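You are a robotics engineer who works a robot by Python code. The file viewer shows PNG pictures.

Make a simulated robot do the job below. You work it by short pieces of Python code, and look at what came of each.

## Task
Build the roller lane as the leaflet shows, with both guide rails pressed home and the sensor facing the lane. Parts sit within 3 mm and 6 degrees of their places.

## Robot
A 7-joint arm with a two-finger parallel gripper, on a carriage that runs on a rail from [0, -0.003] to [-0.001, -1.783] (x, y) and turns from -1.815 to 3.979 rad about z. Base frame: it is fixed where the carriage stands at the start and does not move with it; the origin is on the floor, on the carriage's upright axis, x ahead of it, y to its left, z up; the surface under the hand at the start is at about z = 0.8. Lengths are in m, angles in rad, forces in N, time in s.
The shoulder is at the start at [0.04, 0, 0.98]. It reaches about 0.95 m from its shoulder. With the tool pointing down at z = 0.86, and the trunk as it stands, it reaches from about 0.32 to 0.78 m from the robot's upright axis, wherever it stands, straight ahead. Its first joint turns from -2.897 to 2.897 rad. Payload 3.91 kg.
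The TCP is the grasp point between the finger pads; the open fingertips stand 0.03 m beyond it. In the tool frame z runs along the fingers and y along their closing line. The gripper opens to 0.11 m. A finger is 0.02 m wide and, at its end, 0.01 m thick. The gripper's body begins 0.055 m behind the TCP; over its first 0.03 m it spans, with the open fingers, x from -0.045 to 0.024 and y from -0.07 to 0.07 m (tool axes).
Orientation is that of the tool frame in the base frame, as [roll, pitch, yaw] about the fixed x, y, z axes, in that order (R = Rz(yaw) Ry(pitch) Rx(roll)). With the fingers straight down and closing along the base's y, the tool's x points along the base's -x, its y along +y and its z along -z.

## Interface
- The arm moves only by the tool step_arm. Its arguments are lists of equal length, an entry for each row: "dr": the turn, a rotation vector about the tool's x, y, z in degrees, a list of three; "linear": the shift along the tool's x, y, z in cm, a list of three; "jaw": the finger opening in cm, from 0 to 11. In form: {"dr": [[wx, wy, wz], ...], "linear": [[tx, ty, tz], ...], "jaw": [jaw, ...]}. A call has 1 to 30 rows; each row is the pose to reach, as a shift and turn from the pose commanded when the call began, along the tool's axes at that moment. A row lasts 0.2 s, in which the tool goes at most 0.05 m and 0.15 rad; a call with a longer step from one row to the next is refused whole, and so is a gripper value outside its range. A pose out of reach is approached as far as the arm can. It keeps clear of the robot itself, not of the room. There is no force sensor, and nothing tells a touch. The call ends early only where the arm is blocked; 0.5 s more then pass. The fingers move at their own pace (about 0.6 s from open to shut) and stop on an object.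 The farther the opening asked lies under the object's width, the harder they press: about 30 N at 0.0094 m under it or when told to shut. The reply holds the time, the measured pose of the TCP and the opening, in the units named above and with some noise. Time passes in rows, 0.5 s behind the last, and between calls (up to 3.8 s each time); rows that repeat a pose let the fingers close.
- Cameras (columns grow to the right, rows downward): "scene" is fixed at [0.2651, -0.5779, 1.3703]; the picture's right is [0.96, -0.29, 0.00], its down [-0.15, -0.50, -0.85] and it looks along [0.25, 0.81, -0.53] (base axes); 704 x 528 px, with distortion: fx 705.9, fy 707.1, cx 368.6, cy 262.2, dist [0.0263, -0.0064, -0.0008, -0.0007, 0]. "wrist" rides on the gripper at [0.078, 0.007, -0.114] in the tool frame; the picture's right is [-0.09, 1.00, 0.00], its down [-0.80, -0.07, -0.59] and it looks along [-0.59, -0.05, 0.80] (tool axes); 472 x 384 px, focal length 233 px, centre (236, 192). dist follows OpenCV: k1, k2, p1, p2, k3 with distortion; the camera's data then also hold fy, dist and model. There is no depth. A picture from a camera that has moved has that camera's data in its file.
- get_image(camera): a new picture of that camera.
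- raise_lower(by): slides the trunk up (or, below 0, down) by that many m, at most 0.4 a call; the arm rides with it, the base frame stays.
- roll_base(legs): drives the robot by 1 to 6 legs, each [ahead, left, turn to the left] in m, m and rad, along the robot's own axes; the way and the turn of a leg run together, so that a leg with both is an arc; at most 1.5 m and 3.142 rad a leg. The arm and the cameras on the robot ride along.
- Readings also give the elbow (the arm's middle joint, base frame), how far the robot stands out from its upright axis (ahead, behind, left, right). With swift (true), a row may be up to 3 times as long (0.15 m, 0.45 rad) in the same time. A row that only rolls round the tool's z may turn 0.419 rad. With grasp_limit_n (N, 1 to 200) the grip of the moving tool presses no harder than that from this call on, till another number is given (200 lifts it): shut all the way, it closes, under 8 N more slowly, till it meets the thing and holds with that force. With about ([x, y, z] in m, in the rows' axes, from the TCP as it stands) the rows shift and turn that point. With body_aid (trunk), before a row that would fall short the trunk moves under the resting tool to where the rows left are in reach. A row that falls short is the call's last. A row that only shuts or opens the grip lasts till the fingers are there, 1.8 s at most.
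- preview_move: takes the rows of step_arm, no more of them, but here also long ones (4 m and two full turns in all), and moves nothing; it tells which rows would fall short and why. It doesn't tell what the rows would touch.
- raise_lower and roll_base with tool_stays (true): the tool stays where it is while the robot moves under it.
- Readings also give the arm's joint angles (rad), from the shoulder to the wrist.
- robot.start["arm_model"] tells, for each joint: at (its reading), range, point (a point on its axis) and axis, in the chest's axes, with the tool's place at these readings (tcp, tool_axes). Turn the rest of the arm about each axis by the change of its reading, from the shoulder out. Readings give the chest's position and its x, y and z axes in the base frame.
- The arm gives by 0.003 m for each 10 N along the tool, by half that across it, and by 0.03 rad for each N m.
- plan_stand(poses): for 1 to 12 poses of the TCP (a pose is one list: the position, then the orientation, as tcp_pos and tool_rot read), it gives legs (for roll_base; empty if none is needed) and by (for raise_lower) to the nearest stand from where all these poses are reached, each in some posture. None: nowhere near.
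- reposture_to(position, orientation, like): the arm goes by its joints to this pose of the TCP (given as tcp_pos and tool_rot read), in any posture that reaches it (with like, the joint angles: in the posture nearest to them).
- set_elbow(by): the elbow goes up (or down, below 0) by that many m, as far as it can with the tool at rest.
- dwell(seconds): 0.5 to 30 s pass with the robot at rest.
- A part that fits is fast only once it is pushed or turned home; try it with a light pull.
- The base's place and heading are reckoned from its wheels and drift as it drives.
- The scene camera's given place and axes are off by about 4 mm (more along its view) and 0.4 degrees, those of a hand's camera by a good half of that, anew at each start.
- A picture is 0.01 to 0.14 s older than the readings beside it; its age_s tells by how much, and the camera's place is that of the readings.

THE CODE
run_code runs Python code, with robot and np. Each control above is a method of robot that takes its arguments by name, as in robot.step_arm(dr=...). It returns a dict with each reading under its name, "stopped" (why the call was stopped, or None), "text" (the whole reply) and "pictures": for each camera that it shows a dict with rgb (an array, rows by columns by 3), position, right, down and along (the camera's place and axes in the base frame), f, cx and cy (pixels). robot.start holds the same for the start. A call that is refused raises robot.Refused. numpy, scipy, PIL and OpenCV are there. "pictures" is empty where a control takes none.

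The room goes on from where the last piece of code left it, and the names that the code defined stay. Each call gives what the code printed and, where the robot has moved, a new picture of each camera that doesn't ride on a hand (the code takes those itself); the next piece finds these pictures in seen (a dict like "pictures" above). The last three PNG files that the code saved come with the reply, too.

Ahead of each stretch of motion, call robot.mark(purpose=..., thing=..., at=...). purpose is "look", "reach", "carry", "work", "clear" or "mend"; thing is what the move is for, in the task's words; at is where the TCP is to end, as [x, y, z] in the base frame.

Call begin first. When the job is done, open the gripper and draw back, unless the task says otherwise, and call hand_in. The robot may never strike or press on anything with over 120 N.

Request:
begin()

```text
The code runs in /workdir/runs/start0.
time_s: 0.0
tcp_pos: [0.4659, -0.1483, 1.1439]
tool_rot: [3.141, -0.002, 3.141]
grip_width: 0.1097
joint angles: [0.374, 0.136, 0.044, 1.546, -0.005, 1.459, -0.328]
elbow: [0.1236, -0.029, 1.3514]
trunk travel left (down, up): [-0.425, 0.165]
robot x, y, heading: [0.0001, 0.003, 0.003]
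stands out: [0.515, 0.209, 0.244, 1.993]
chest position: [0.0001, 0.0006, 0.9799]
chest axes: [[1.0, 0.0, 0.0], [0.0, 1.0, 0.0], [0.0, 0.0, 1.0]]
at 0 s; pictures: scene
```

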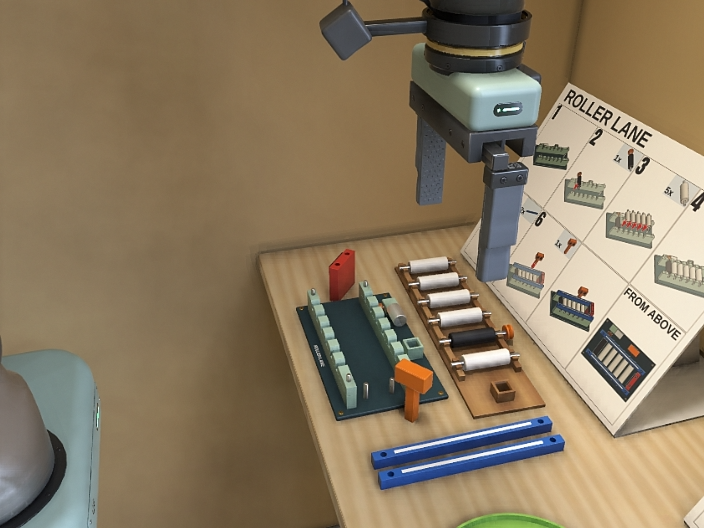

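```python
import numpy as np, cv2
from PIL import Image
print({k:(v if k not in('pictures',) else list(v)) for k,v in robot.start.items() if k!='text'})
r=robot.get_image(camera="wrist")
print(r['text'])
w=r['pictures']['wrist']
print({k:v for k,v in w.items() if k!='rgb'})
s=robot.get_image(camera="scene")['pictures']['scene']
print({k:v for k,v in s.items() if k!='rgb'})
Image.fromarray(w['rgb']).resize((472*3,384*3),Image.LANCZOS).save('w0.png')
Image.fromarray(s['rgb']).crop((440,60,704,460)).resize((264*4,400*4),Image.LANCZOS).save('s0a.png')
Image.fromarray(s['rgb']).crop((270,230,590,510)).resize((320*4,280*4),Image.LANCZOS).save('s0b.png')
```

```text
{'stopped': None, 'time_s': 0.0, 'tcp_pos': [0.4659, -0.1483, 1.1439], 'tool_rot': [3.141, -0.002, 3.141], 'grip_width': 0.1097, 'joint angles': [0.374, 0.136, 0.044, 1.546, -0.005, 1.459, -0.328], 'elbow': [0.1236, -0.029, 1.3514], 'trunk travel left (down, up)': [-0.425, 0.165], 'robot x, y, heading': [0.0001, 0.003, 0.003], 'stands out': [0.515, 0.209, 0.244, 1.993], 'chest position': [0.0001, 0.0006, 0.9799], 'chest axes': [[1.0, 0.0, 0.0], [0.0, 1.0, 0.0], [0.0, 0.0, 1.0]], 'pictures': ['scene', 'wrist'], 'arm_model': {'at': [0.37315, 0.13666, 0.04398, 1.54654, -0.00524, 1.45875, -0.3283], 'range': [[-2.86234, 2.86234], [-1.46608, 2.05949], [-2.56563, 2.56563], [0.03491, 2.56563], [-2.86234, 2.86234], [-2.00713, 2.00713], [-3.00197, 3.00197]], 'point': [[0.04, 0.0, -0.16], [0.04, 0.0, 0.0], [0.0545, -0.0057, 0.1129], [0.1236, -0.031, 0.3713], [0.2359, -0.0695, 0.396], [0.4661, -0.1481, 0.3686], [0.4662, -0.148, 0.2986]], 'axis': [[0.0, 0.0, -1.0], [0.3645, 0.9312, 0.0], [0.1268, -0.0497, 0.9907], [0.3236, 0.9462, 0.006], [0.9405, -0.3209, -0.112], [0.323, 0.9464, 0.0008], [0.0001, 0.0008, -1.0]], 'slides': [False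, False, False, False, False, False, False], 'tcp': [0.4662, -0.1479, 0.1636], 'tool_axes': [[-1.0, 0.0007, -0.0001], [0.0007, 1.0, 0.0008], [0.0001, 0.0008, -1.0]]}}
taken
{'position': array([ 0.3891, -0.1417,  1.2589]), 'right': array([0.0892, 0.996 , 0.0013]), 'down': array([ 0.8003, -0.0725,  0.5952]), 'along': array([ 0.5929, -0.0521, -0.8036]), 'f': 232.7, 'cx': 236.0, 'cy': 192.0, 'age_s': 0.041}
{'position': array([ 0.2651, -0.5779,  1.3703]), 'right': array([ 0.9569, -0.2903,  0.    ]), 'down': array([-0.1529, -0.5042, -0.8499]), 'along': array([ 0.2467,  0.8133, -0.5269]), 'f': 705.9, 'cx': 368.6, 'cy': 262.2, 'fy': 707.1, 'dist': array([ 0.0263, -0.0064, -0.0008, -0.0007,  0.    ]), 'model': 'radial', 'age_s': 0.096}
at 0 s; pictures: w0.png, s0a.png, s0b.png
```

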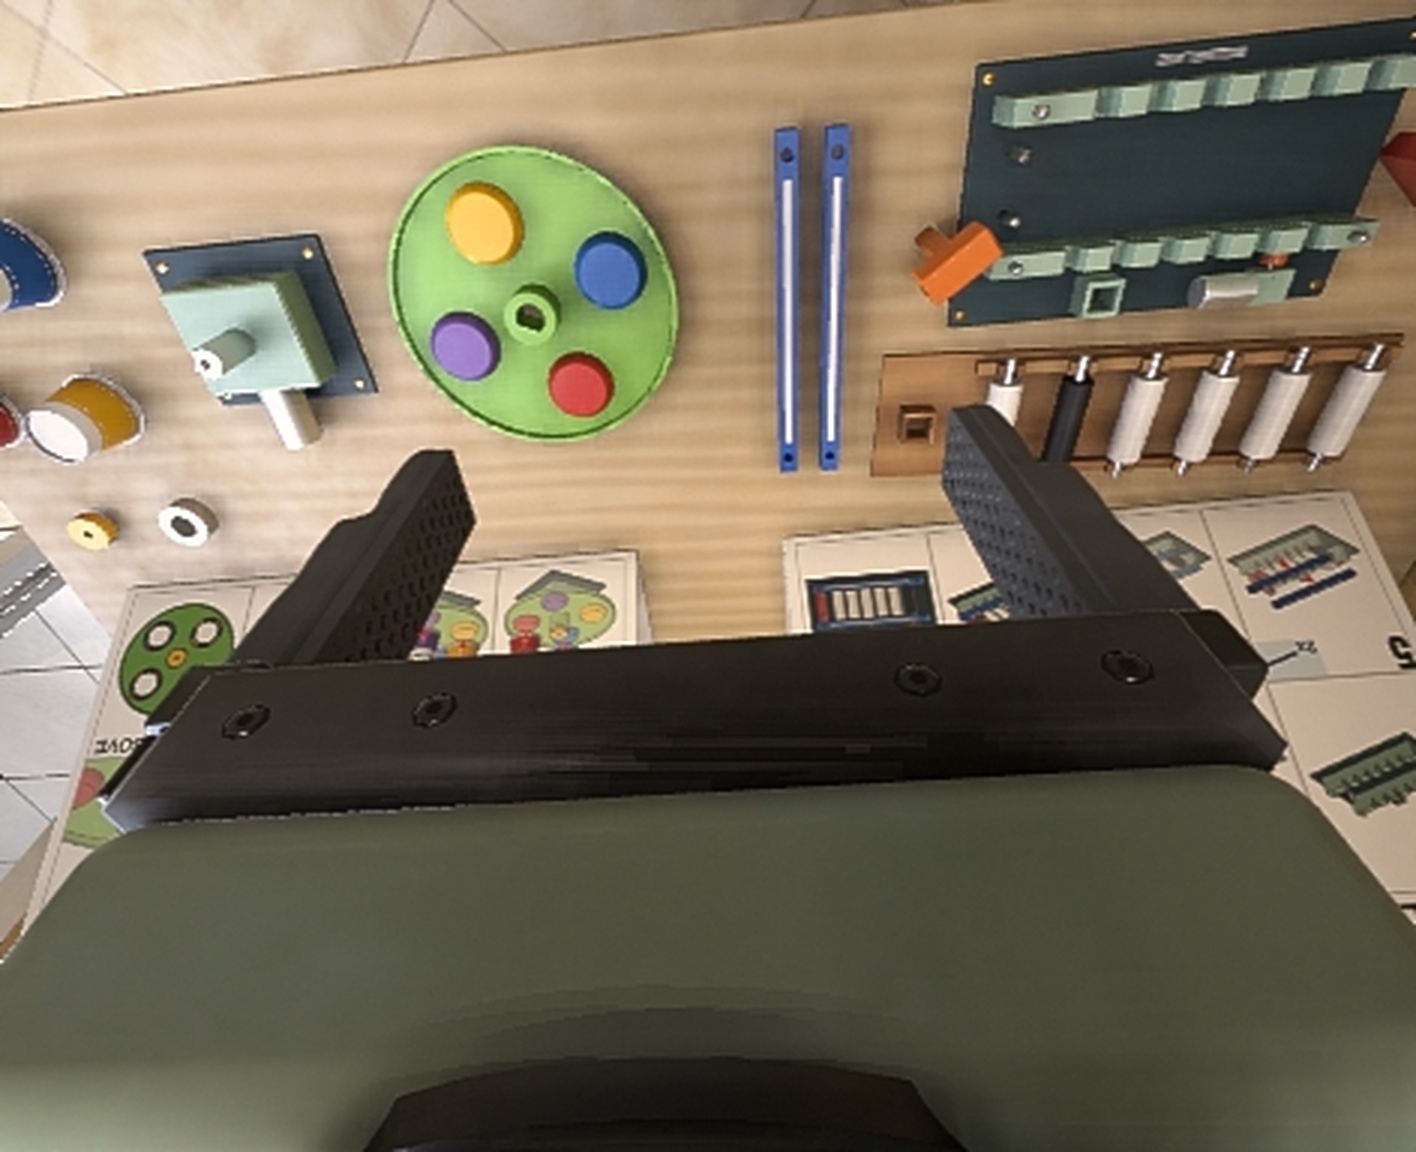

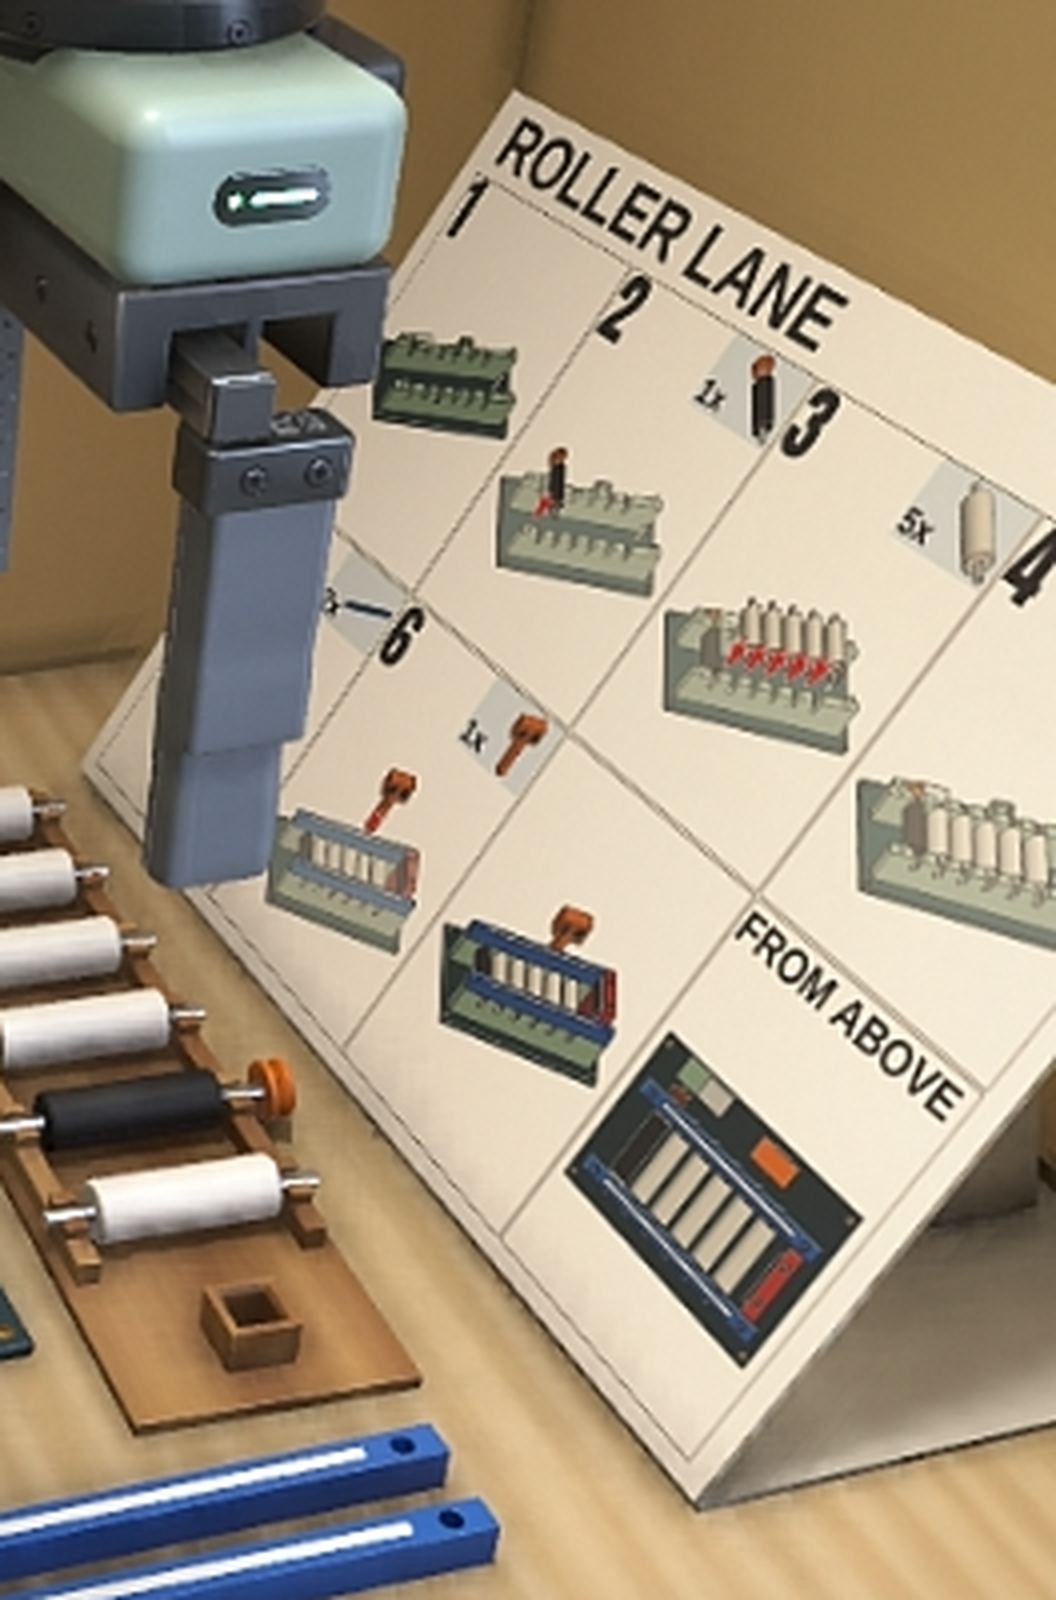

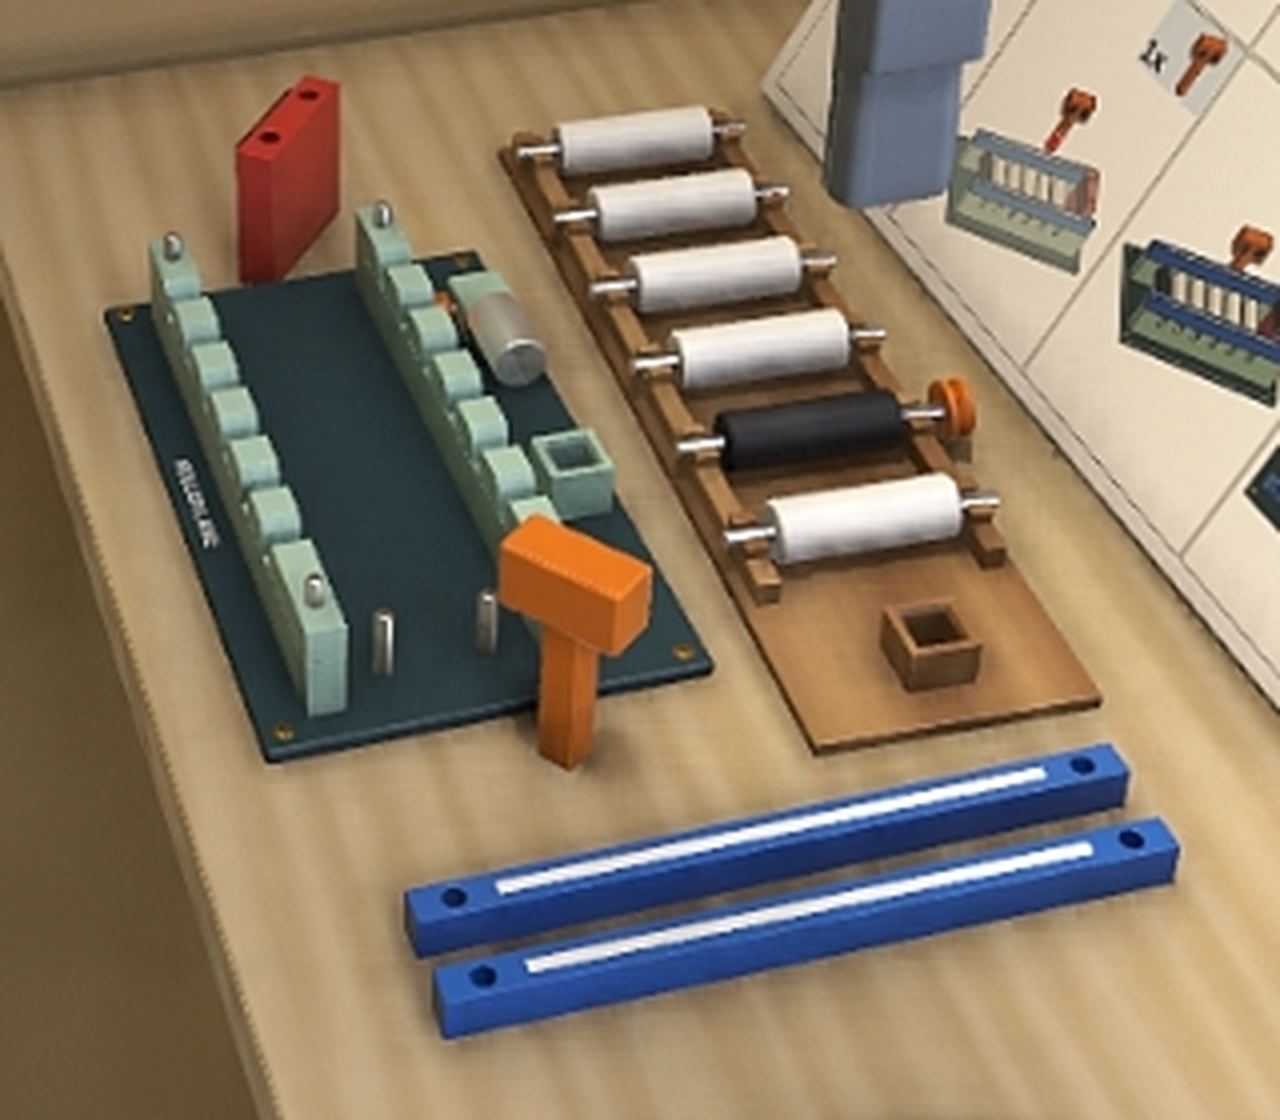

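```python
from scipy.spatial.transform import Rotation as Rot
from scipy.optimize import least_squares
def grab(cam,n=8):
    ps=[robot.get_image(camera=cam)['pictures'][cam] for i in range(n)]
    p=dict(ps[-1]); p['rgb']=np.mean([q['rgb'].astype(float) for q in ps],0)
    for k in ('position','right','down','along'): p[k]=np.mean([np.array(q[k]) for q in ps],0)
    return p
def proj(c,P):
    P=np.asarray(P,float); d=P-np.array(c['position'])
    z=d@np.array(c['along']); x=d@np.array(c['right'])/z; y=d@np.array(c['down'])/z
    if 'dist' in c and c['dist'] is not None:
        k1,k2,p1,p2,k3=c['dist']; r2=x*x+y*y; rad=1+k1*r2+k2*r2*r2+k3*r2**3
        x,y=x*rad+2*p1*x*y+p2*(r2+2*x*x), y*rad+p1*(r2+2*y*y)+2*p2*x*y
    return np.stack([c['f']*x+c['cx'],c.get('fy',c['f'])*y+c['cy']],-1)
def ray(c,uv):
    uv=np.asarray(uv,float)
    x=(uv[...,0]-c['cx'])/c['f']; y=(uv[...,1]-c['cy'])/c.get('fy',c['f'])
    if 'dist' in c and c['dist'] is not None:
        k1,k2,p1,p2,k3=c['dist']; x0,y0=x,y
        for i in range(8):
            r2=x*x+y*y; rad=1+k1*r2+k2*r2*r2+k3*r2**3
            x,y=(x0-2*p1*x*y-p2*(r2+2*x*x))/rad,(y0-p1*(r2+2*y*y)-2*p2*x*y)/rad
    d=x[...,None]*np.array(c['right'])+y[...,None]*np.array(c['down'])+np.array(c['along'])
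    return d/np.linalg.norm(d,axis=-1,keepdims=True)
def onz(c,uv,z):
    d=ray(c,uv); p=np.array(c['position']); return p+d*((z-p[2])/d[...,2])[...,None]
def tri(obs):
    A=np.zeros((3,3));b=np.zeros(3)
    for c,uv in obs:
        d=ray(c,uv);M=np.eye(3)-np.outer(d,d);A+=M;b+=M@np.array(c['position'])
    P=np.linalg.solve(A,b)
    return P,[np.round(proj(c,P)-np.array(uv),2) for c,uv in obs]
def u8(a): return np.clip(a,0,255).astype(np.uint8)
from PIL import ImageDraw
def crop(c,box,k,name,grid=10,pts=None,gamma=1.0):
    # pixel centres are integer coords
    x0,y0,x1,y1=box
    a=c['rgb']; a=255*(np.clip(a,0,255)/255.)**gamma
    im=Image.fromarray(u8(a)).crop(box).resize(((x1-x0)*k,(y1-y0)*k),Image.BICUBIC)
    d=ImageDraw.Draw(im)
    f=lambda u,v:((u-x0+.5)*k-.5,(v-y0+.5)*k-.5)
    if grid:
        for u in range((x0//grid+1)*grid,x1,grid):
            X=f(u,0)[0]; d.line([X,0,X,8],fill=(255,255,0)); d.text((X+2,8),str(u),fill=(255,255,0))
        for v in range((y0//grid+1)*grid,y1,grid):
            Y=f(0,v)[1]; d.line([0,Y,8,Y],fill=(255,255,0)); d.text((10,Y-5),str(v),fill=(255,255,0))
    if pts is not None:
        for u,v in pts:
            X,Y=f(u,v); d.line([X-4,Y,X+4,Y],fill=(255,0,255)); d.line([X,Y-4,X,Y+4],fill=(255,0,255))
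    im.save(name); return im
S0=grab('scene',12); W0=grab('wrist',12)
print(W0['position'],W0['along'])
# leaflet rectification by corners (homography)
crop(S0,(490,150,704,420),6,'a.png')
crop(S0,(285,235,460,435),7,'b.png')
crop(W0,(250,0,472,200),7,'c.png')
```

```text
[ 0.3891 -0.1417  1.2589] [ 0.5929 -0.0521 -0.8036]
at 0 s; pictures: a.png, b.png, c.png
```

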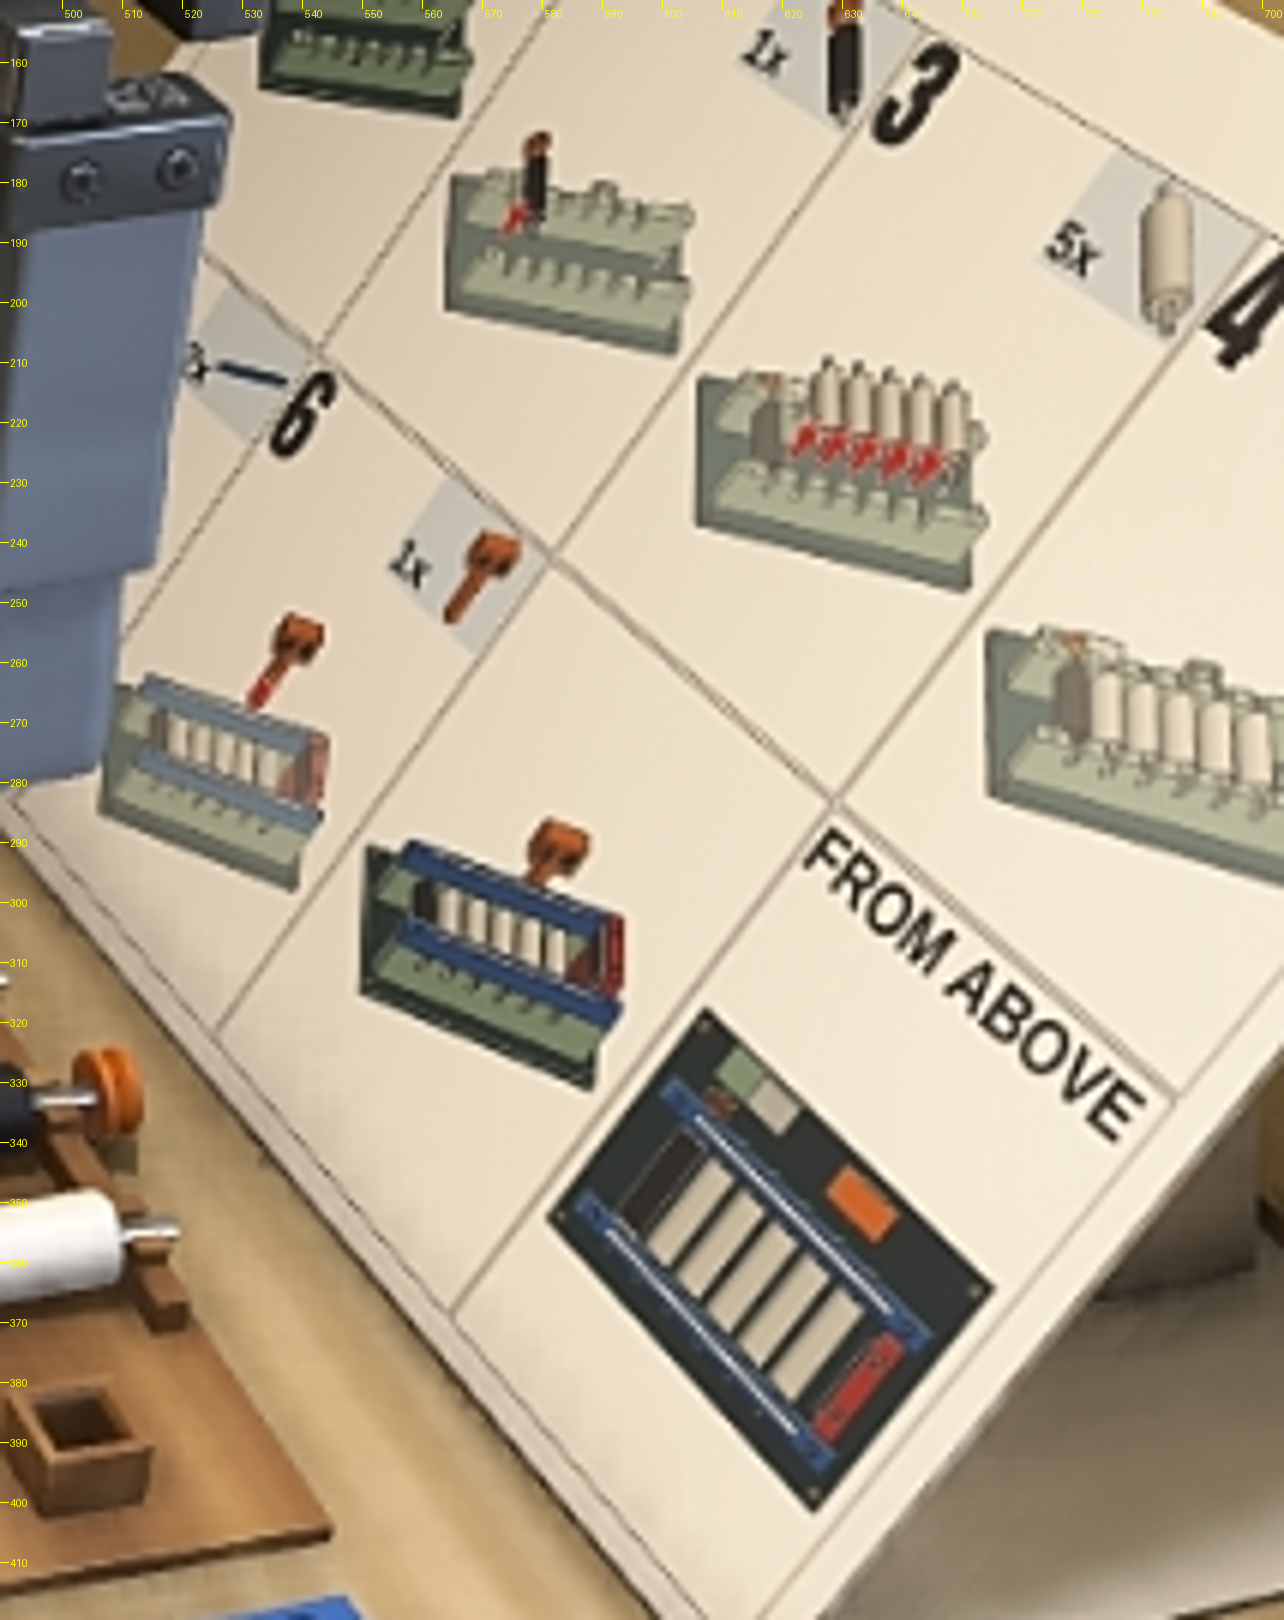

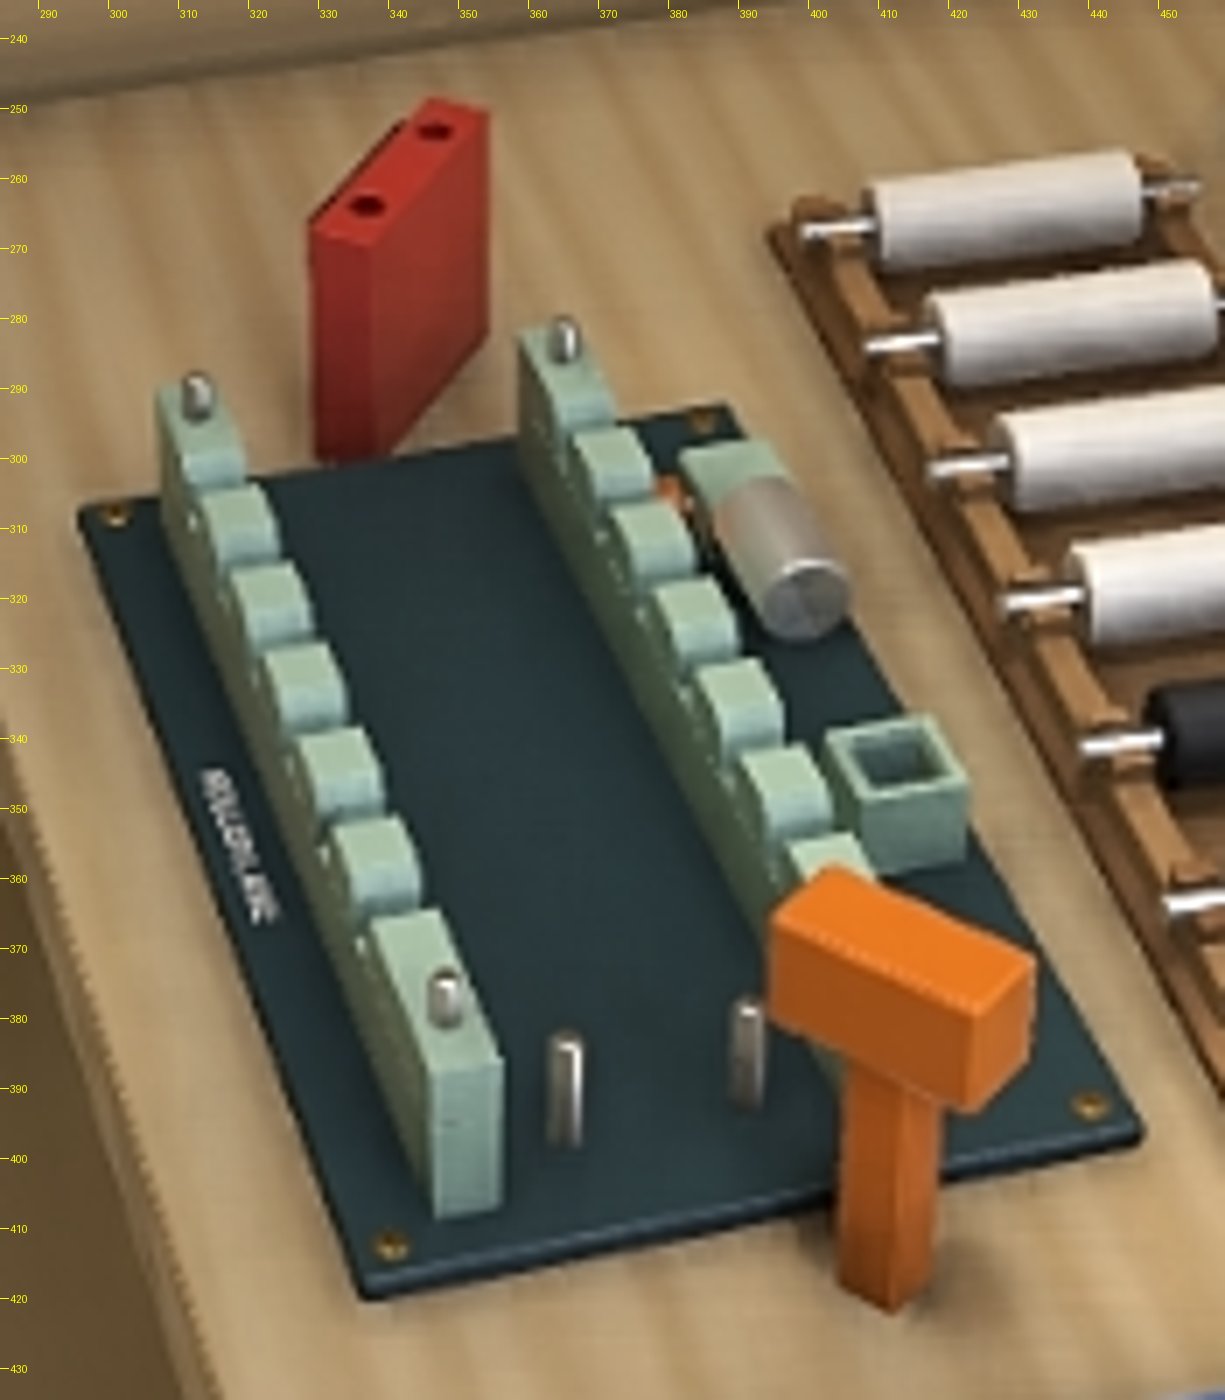

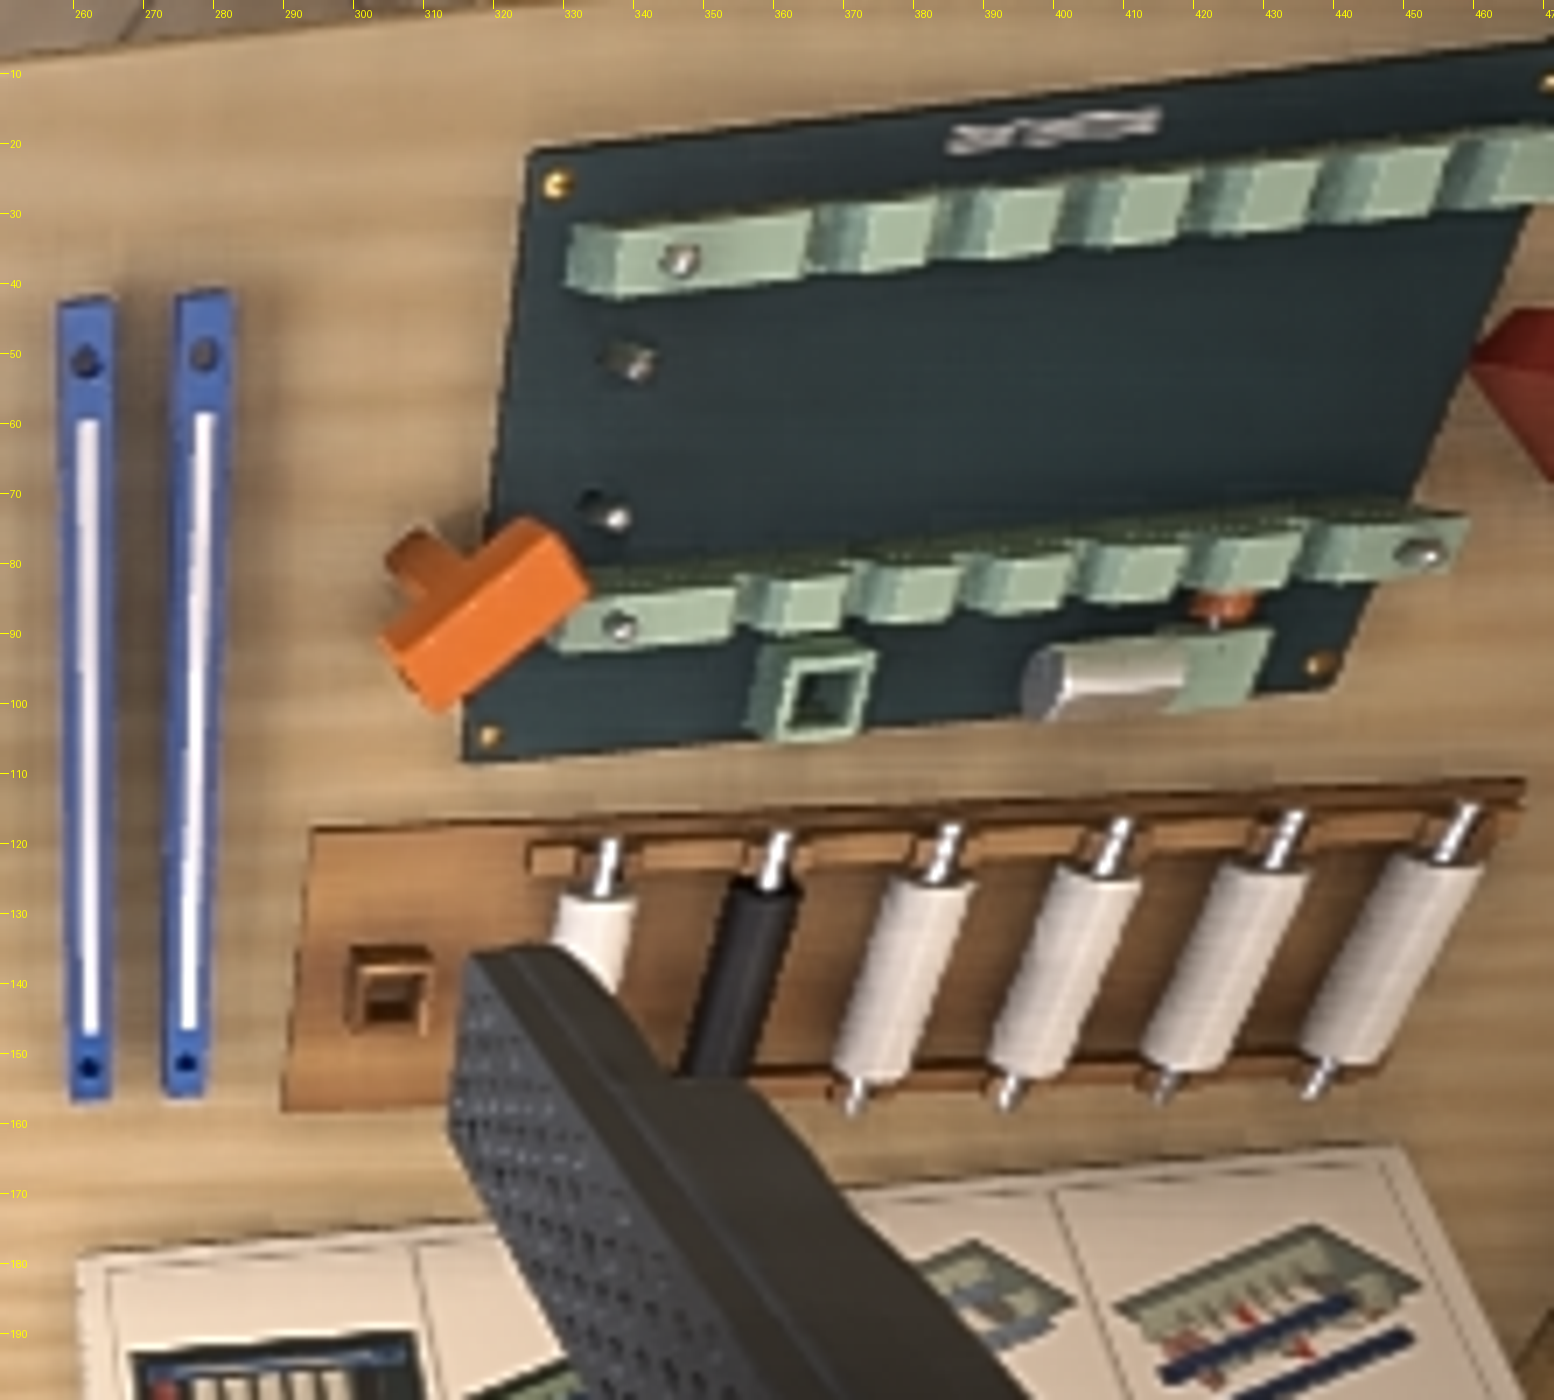

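```python
def P(x0,y0,k): return lambda X,Y:(x0+(X+.5)/k-.5,y0+(Y+.5)/k-.5)
b=P(285,235,7); c=P(250,0,7); sb=P(270,230,4)
F={'scr--':(b(392,1246),c(556,184)),'scr+-':(b(1090,1105),c(489,736)),'scr++':(b(702,419),c(1319,665)),'scr-+':(b(116,514),c(1551,80)),
'pinA-':(b(447,980),c(683,260)),'pinB+':(b(564,326),c(1430,552)),'stop1':(b(567,1041),c(640,365)),'stop2':(b(749,1006),c(617,517)),
'rail1a':(sb(454,897),c(203,355)),'rail1b':(sb(1082,765),c(186,1062)),'rail2a':(sb(483,976),c(86,361)),'rail2b':(sb(1131,839),c(89,1067)),
'senA':(b(833,864),c(527,516)),'senB':(b(1035,962),c(440,712)),
'tray--':(sb(815,750),c(312,828)),'tray+-':(sb(1101,703),c(282,1110)),
'r0a':(sb(726,538),c(609,843)),'r1a':(b(1083,746),c(779,835)),'r2a':(b(1003,602),c(950,828)),'r3a':(b(930,469),c(1122,822)),'r4a':(b(866,346),c(1294,815)),'r5a':(b(802,231),c(1467,808)),
'r2b':(sb(885,333),c(851,1110)),'r3b':(sb(835,260),c(1004,1106)),'r4b':(sb(788,191),c(1157,1100)),'r5b':(sb(745,127),c(1310,1095)),
'wall--':(b(432,1067),c(618,226)),'wall+-':(b(503,1057),c(616,298)),
'sock++':(b(932,716),c(862,736)),'sock-+':(b(827,732),c(877,650)),
}
for k,(s,w) in F.items():
    p,e=tri([(S0,s),(W0,w)]); print(k,np.round(p,4),e)
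```

```text
scr-- [0.4103 0.0103 0.7902] [array([0.57, 0.03]), array([ 0.17, -0.5 ])]
scr+- [0.5361 0.0109 0.7881] [array([ 1.52, -0.35]), array([ 0.24, -1.04])]
scr++ [0.5417 0.2458 0.7757] [array([ 0.92, -0.1 ]), array([ 0.4 , -0.78])]
scr-+ [0.412  0.2391 0.7822] [array([-0.07,  0.  ]), array([-0.05,  0.03])]
pinA- [0.4248 0.0271 0.8301] [array([0.45, 0.02]), array([ 0.16, -0.42])]
pinB+ [0.5046 0.2286 0.817 ] [array([0.01, 0.02]), array([ 0.01, -0.04])]
stop1 [0.4465 0.0291 0.8097] [array([ 0.77, -0.01]), array([ 0.23, -0.65])]
stop2 [0.4792 0.0294 0.8089] [array([ 0.91, -0.09]), array([ 0.23, -0.72])]
rail1a [ 0.4358 -0.0728  0.8   ] [array([ 1.16, -0.07]), array([ 0.19, -0.86])]
rail1b [ 0.6236 -0.0742  0.7977] [array([ 2.51, -1.13]), array([ 0.1 , -1.46])]
rail2a [ 0.4345 -0.1011  0.8007] [array([ 1.15, -0.09]), array([ 0.15, -0.83])]
rail2b [ 0.6219 -0.1044  0.799 ] [array([ 2.62, -1.19]), array([ 0.08, -1.48])]
senA [ 0.4693 -0.0174  0.8785] [array([-4.79,  0.45]), array([-1.32,  3.83])]
senB [ 0.5088 -0.0231  0.8546] [array([ 1.22, -0.26]), array([ 0.2, -0.9])]
tray-- [ 0.5585 -0.0367  0.7858] [array([ 1.72, -0.5 ]), array([ 0.17, -1.08])]
tray+- [ 0.6503 -0.0409  0.7842] [array([ 2.63, -1.28]), array([ 0.1 , -1.55])]
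r0a [0.5652 0.0457 0.7977] [array([ 2.34, -0.7 ]), array([ 0.35, -1.61])]
r1a [0.5683 0.0944 0.7963] [array([ 1.85, -0.52]), array([ 0.35, -1.34])]
r2a [0.5717 0.1445 0.7934] [array([ 1.82, -0.48]), array([ 0.43, -1.37])]
r3a [0.5756 0.1957 0.79  ] [array([ 1.81, -0.45]), array([ 0.52, -1.41])]
r4a [0.58   0.2476 0.7862] [array([ 1.48, -0.34]), array([ 0.51, -1.2 ])]
r5a [0.5836 0.2998 0.783 ] [array([ 1.47, -0.3 ]), array([ 0.6 , -1.23])]
r2b [0.6646 0.141  0.7899] [array([ 1.68, -0.82]), array([ 0.15, -1.19])]
r3b [0.6694 0.1923 0.7863] [array([ 1.76, -0.85]), array([ 0.2, -1.3])]
r4b [0.673  0.2428 0.7843] [array([ 1.66, -0.79]), array([ 0.23, -1.27])]
r5b [0.6769 0.2938 0.782 ] [array([ 1.59, -0.74]), array([ 0.26, -1.26])]
wall-- [0.4181 0.0138 0.8243] [array([0.08, 0.02]), array([ 0.03, -0.09])]
wall+- [0.4316 0.0173 0.8199] [array([0.5 , 0.01]), array([ 0.16, -0.45])]
sock++ [0.5433 0.1112 0.7961] [array([ 1.04, -0.21]), array([ 0.26, -0.79])]
sock-+ [0.52   0.1069 0.8005] [array([ 0.52, -0.07]), array([ 0.15, -0.42])]
at 0 s; pictures: none, as the robot has not moved
```

```python
from scipy.spatial.transform import Slerp
def Rdown(yaw=0.,tiltx=0.,tilty=0.):
    # tool straight down, closing along y, then tilted about base x / y and yawed about z (deg)
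    return Rot.from_euler('z',yaw,degrees=True)*Rot.from_euler('y',tilty,degrees=True)*Rot.from_euler('x',tiltx,degrees=True)*Rot.from_matrix(np.diag([-1.,1,-1]))
ST={'p':np.array(robot.start['tcp_pos']),'R':Rot.from_euler('xyz',robot.start['tool_rot']),'jaw':11.0,'last':robot.start}
LOG=[]
def plan(wps,acc=0.45,blend=0.04):
    # wps: list of dict(p,R,jaw,v,blend); returns rows (pos,Rot,jaw) at 0.2 s
    Ps=[ST['p']];Rs=[ST['R']];Js=[ST['jaw']];V=[];B=[0]
    for w in wps:
        Ps.append(np.array(w.get('p',Ps[-1]),float));Rs.append(w.get('R',Rs[-1]));Js.append(w.get('jaw',Js[-1]));V.append(w.get('v',0.22));B.append(w.get('blend',blend))
    n=len(wps)
    X=np.array([np.r_[Ps[i],(Rs[i]*Rs[0].inv()).as_rotvec()*0.32,Js[i]*1e-4] for i in range(n+1)])
    L=np.maximum(np.maximum(np.linalg.norm(np.diff(X[:,:3],axis=0),axis=1),np.linalg.norm(np.diff(X[:,3:6],axis=0),axis=1)),1e-5)
    pts=[X[0]];vs=[V[0]]
    for i in range(n):
        b0=min(B[i],L[i]/2,L[i-1]/2) if i>0 else 0
        b1=min(B[i+1],L[i]/2,L[i+1]/2) if i<n-1 else 0
        a=X[i]+(X[i+1]-X[i])*b0/L[i]; e=X[i+1]-(X[i+1]-X[i])*b1/L[i]
        for t in np.linspace(0,1,60)[1:]: pts.append(a+(e-a)*t);vs.append(V[i])
        if b1>0:
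            f=X[i+1]+(X[i+2]-X[i+1])*b1/L[i+1]
            for t in np.linspace(0,1,30)[1:]: pts.append((1-t)**2*e+2*t*(1-t)*X[i+1]+t*t*f);vs.append(V[i] if t<.5 else V[i+1])
    pts=np.array(pts);vs=np.array(vs,float)
    ds=np.maximum(np.maximum(np.linalg.norm(np.diff(pts[:,:3],axis=0),axis=1),np.linalg.norm(np.diff(pts[:,3:6],axis=0),axis=1)),1e-9)
    vs[0]=0.0;vs[-1]=0.0
    for i in range(1,len(vs)): vs[i]=min(vs[i],np.sqrt(vs[i-1]**2+2*acc*ds[i-1]))
    for i in range(len(vs)-2,-1,-1): vs[i]=min(vs[i],np.sqrt(vs[i+1]**2+2*acc*ds[i]))
    T=np.r_[0,np.cumsum(ds/np.maximum((vs[1:]+vs[:-1])/2,1e-6))]
    N=max(1,int(np.ceil(T[-1]/0.2)))
    rows=[]
    for t in np.linspace(0,T[-1],N+1)[1:]:
        x=np.array([np.interp(t,T,pts[:,k]) for k in range(7)])
        rows.append((x[:3],Rot.from_rotvec(x[3:6]/0.32)*Rs[0],x[6]/1e-4))
    return rows
def args(rows):
    Ri=ST['R'].inv()
    return dict(dr=[[float(v) for v in (Ri*R).as_rotvec(degrees=True)] for p,R,j in rows],linear=[[float(v) for v in Ri.apply(p-ST['p'])*100] for p,R,j in rows],jaw=[float(np.clip(round(j,3),0,11)) for p,R,j in rows])
def send(rows,**kw):
    for i in range(0,len(rows),30):
        part=rows[i:i+30]
        r=robot.step_arm(**args(part),**kw)
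        ST['p'],ST['R'],ST['jaw']=np.array(part[-1][0]),part[-1][1],part[-1][2]; ST['last']=r
        Rm=Rot.from_euler('xyz',r['tool_rot'])
        LOG.append((ST['p'].copy(),ST['R'],r))
        print('rows',len(part),'t',r['time_s'],'tcp',r['tcp_pos'],'err mm',np.round((np.array(r['tcp_pos'])-ST['p'])*1e3,1),'rot err deg',np.round((Rm*ST['R'].inv()).as_rotvec(degrees=True),2),'grip',r['grip_width'],'stopped',r['stopped'])
        if r['stopped']: print(r['text']); break
    return r
def go(wps,**kw): return send(plan(wps),**kw)
VIEWS={}
def snap(name,n=8,scene=True):
    w=grab('wrist',n); w['read']=ST['last']; w['cmd']=(ST['p'].copy(),ST['R']); VIEWS['W'+name]=w
    if scene:
        s=grab('scene',n); s['read']=ST['last']; VIEWS['S'+name]=s
    return w
W0['read']=robot.start;S0['read']=robot.start;VIEWS['W0']=W0;VIEWS['S0']=S0
robot.mark(purpose="reach",thing="black drive roller",at=[0.612,0.09,0.83])
r=go([dict(p=[0.475,0.075,0.975],R=Rdown(0),jaw=11)])
print(r['text'])
W1=snap('1')
crop(W1,(0,0,472,260),3,'a.png',grid=20)
crop(VIEWS['S1'],(440,60,704,440),4,'b.png',grid=20)
```

```text
rows 9 t 2.2 tcp [0.475, 0.0757, 0.9749] err mm [ 0.   0.7 -0.1] rot err deg [ 0.03  0.11 -0.09] grip 0.1097 stopped None
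time_s: 2.2
tcp_pos: [0.475, 0.0757, 0.9749]
tool_rot: [3.141, -0.002, 3.14]
grip_width: 0.1097
joint angles: [0.035, 0.225, 0.236, 1.925, -0.063, 0.998, 0.229]
elbow: [0.1614, 0.0044, 1.3412]
joints allow a turn about the tool's z of: [2.793, -4.189]
trunk travel left (down, up): [-0.425, 0.165]
robot x, y, heading: [-0.0, 0.003, 0.003]
stands out: [0.527, 0.209, 0.244, 1.993]
chest position: [0.0, 0.0007, 0.9799]
chest axes: [[1.0, 0.0, 0.0001], [0.0, 1.0, -0.0001], [-0.0001, 0.0001, 1.0]]
at 2 s; pictures: scene, a.png, b.png
```

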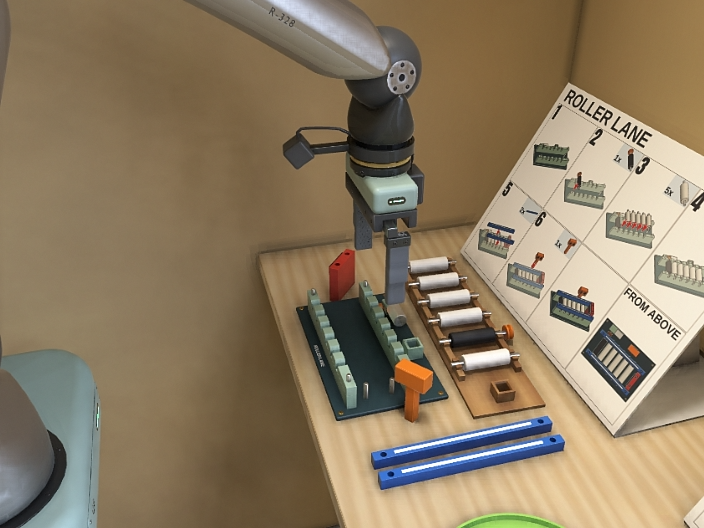

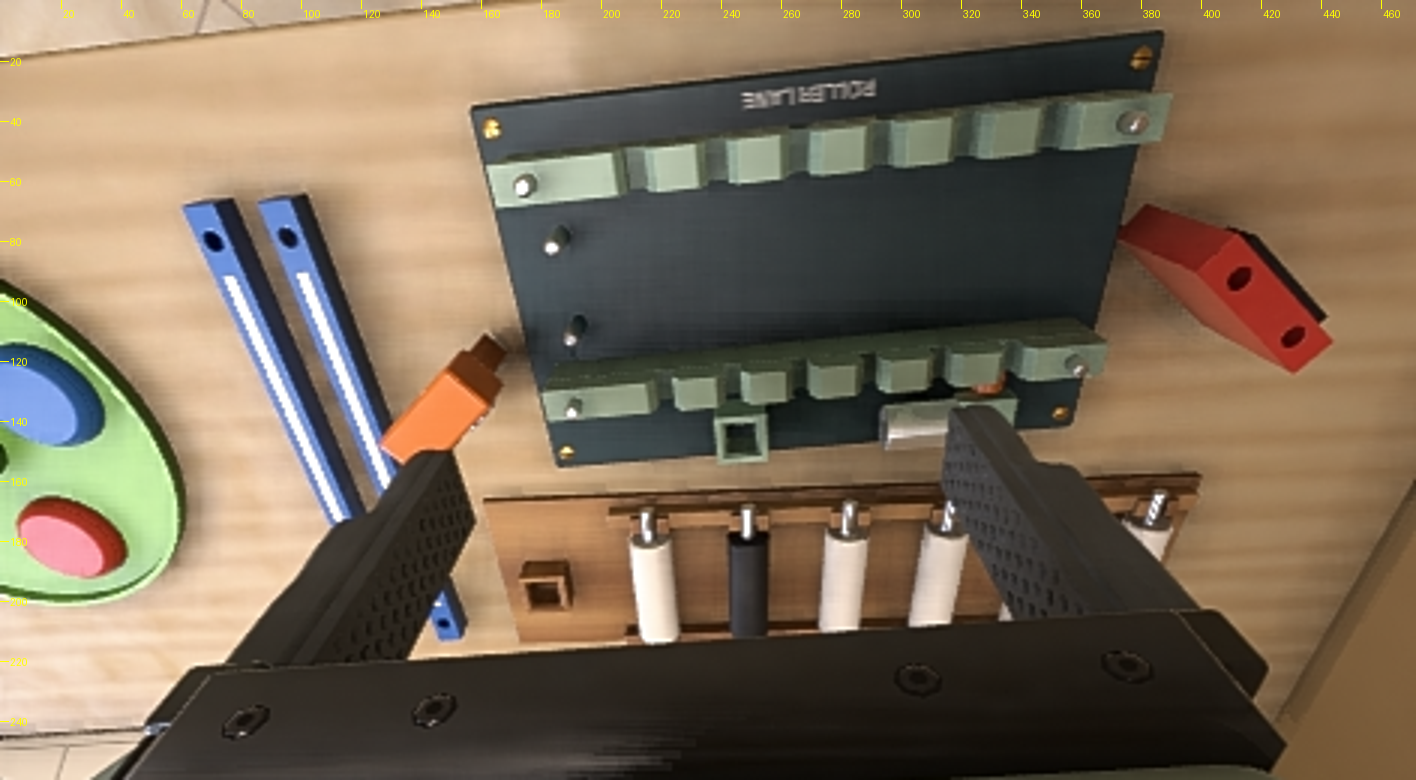

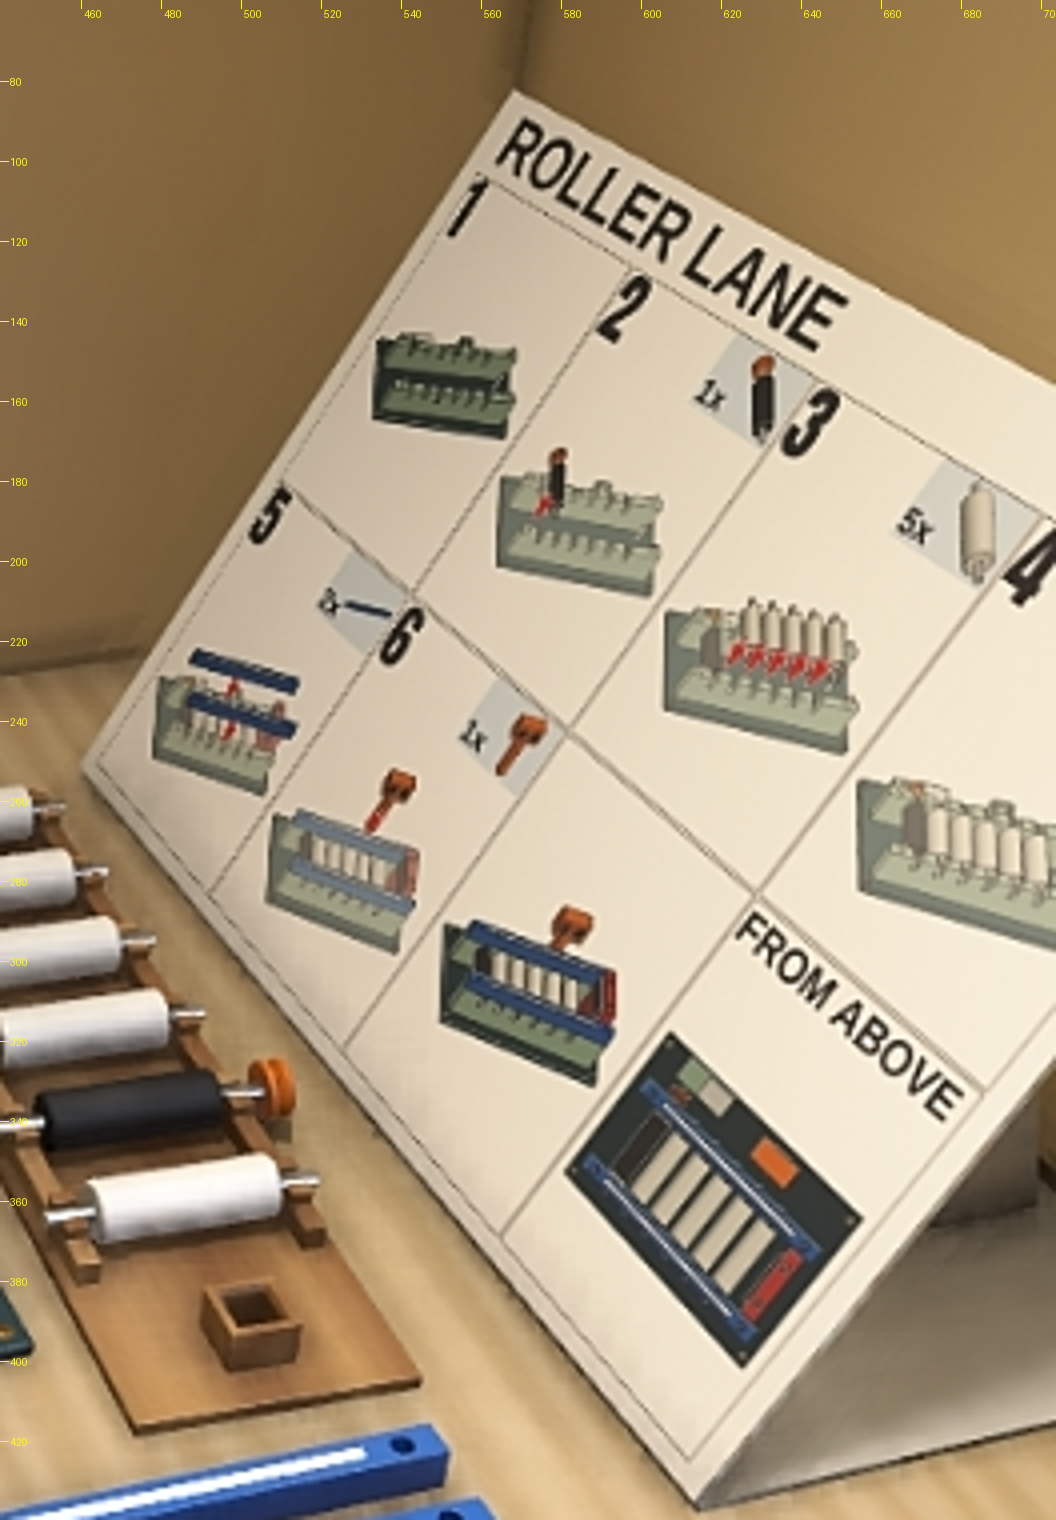

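```python
S1=VIEWS['S1']
# straighten leaflet using the 4 corners of lower right cell etc.
q=P(440,60,4)
src=np.float32([q(478,172),q(95,766),q(689,1460),q(985,1091)]); dst=np.float32([[20,20],[20,1020],[1420,1020],[1420,520]])
H=cv2.getPerspectiveTransform(src,dst)
L=cv2.warpPerspective(u8(S1['rgb']),H,(1440,1040),flags=cv2.INTER_CUBIC)
Image.fromarray(L).save('a.png')
crop(W1,(120,20,290,200),8,'b.png',gamma=0.8)
crop(W1,(280,0,460,180),8,'c.png',gamma=0.8)
```

```text
at 2 s; pictures: a.png, b.png, c.png
```

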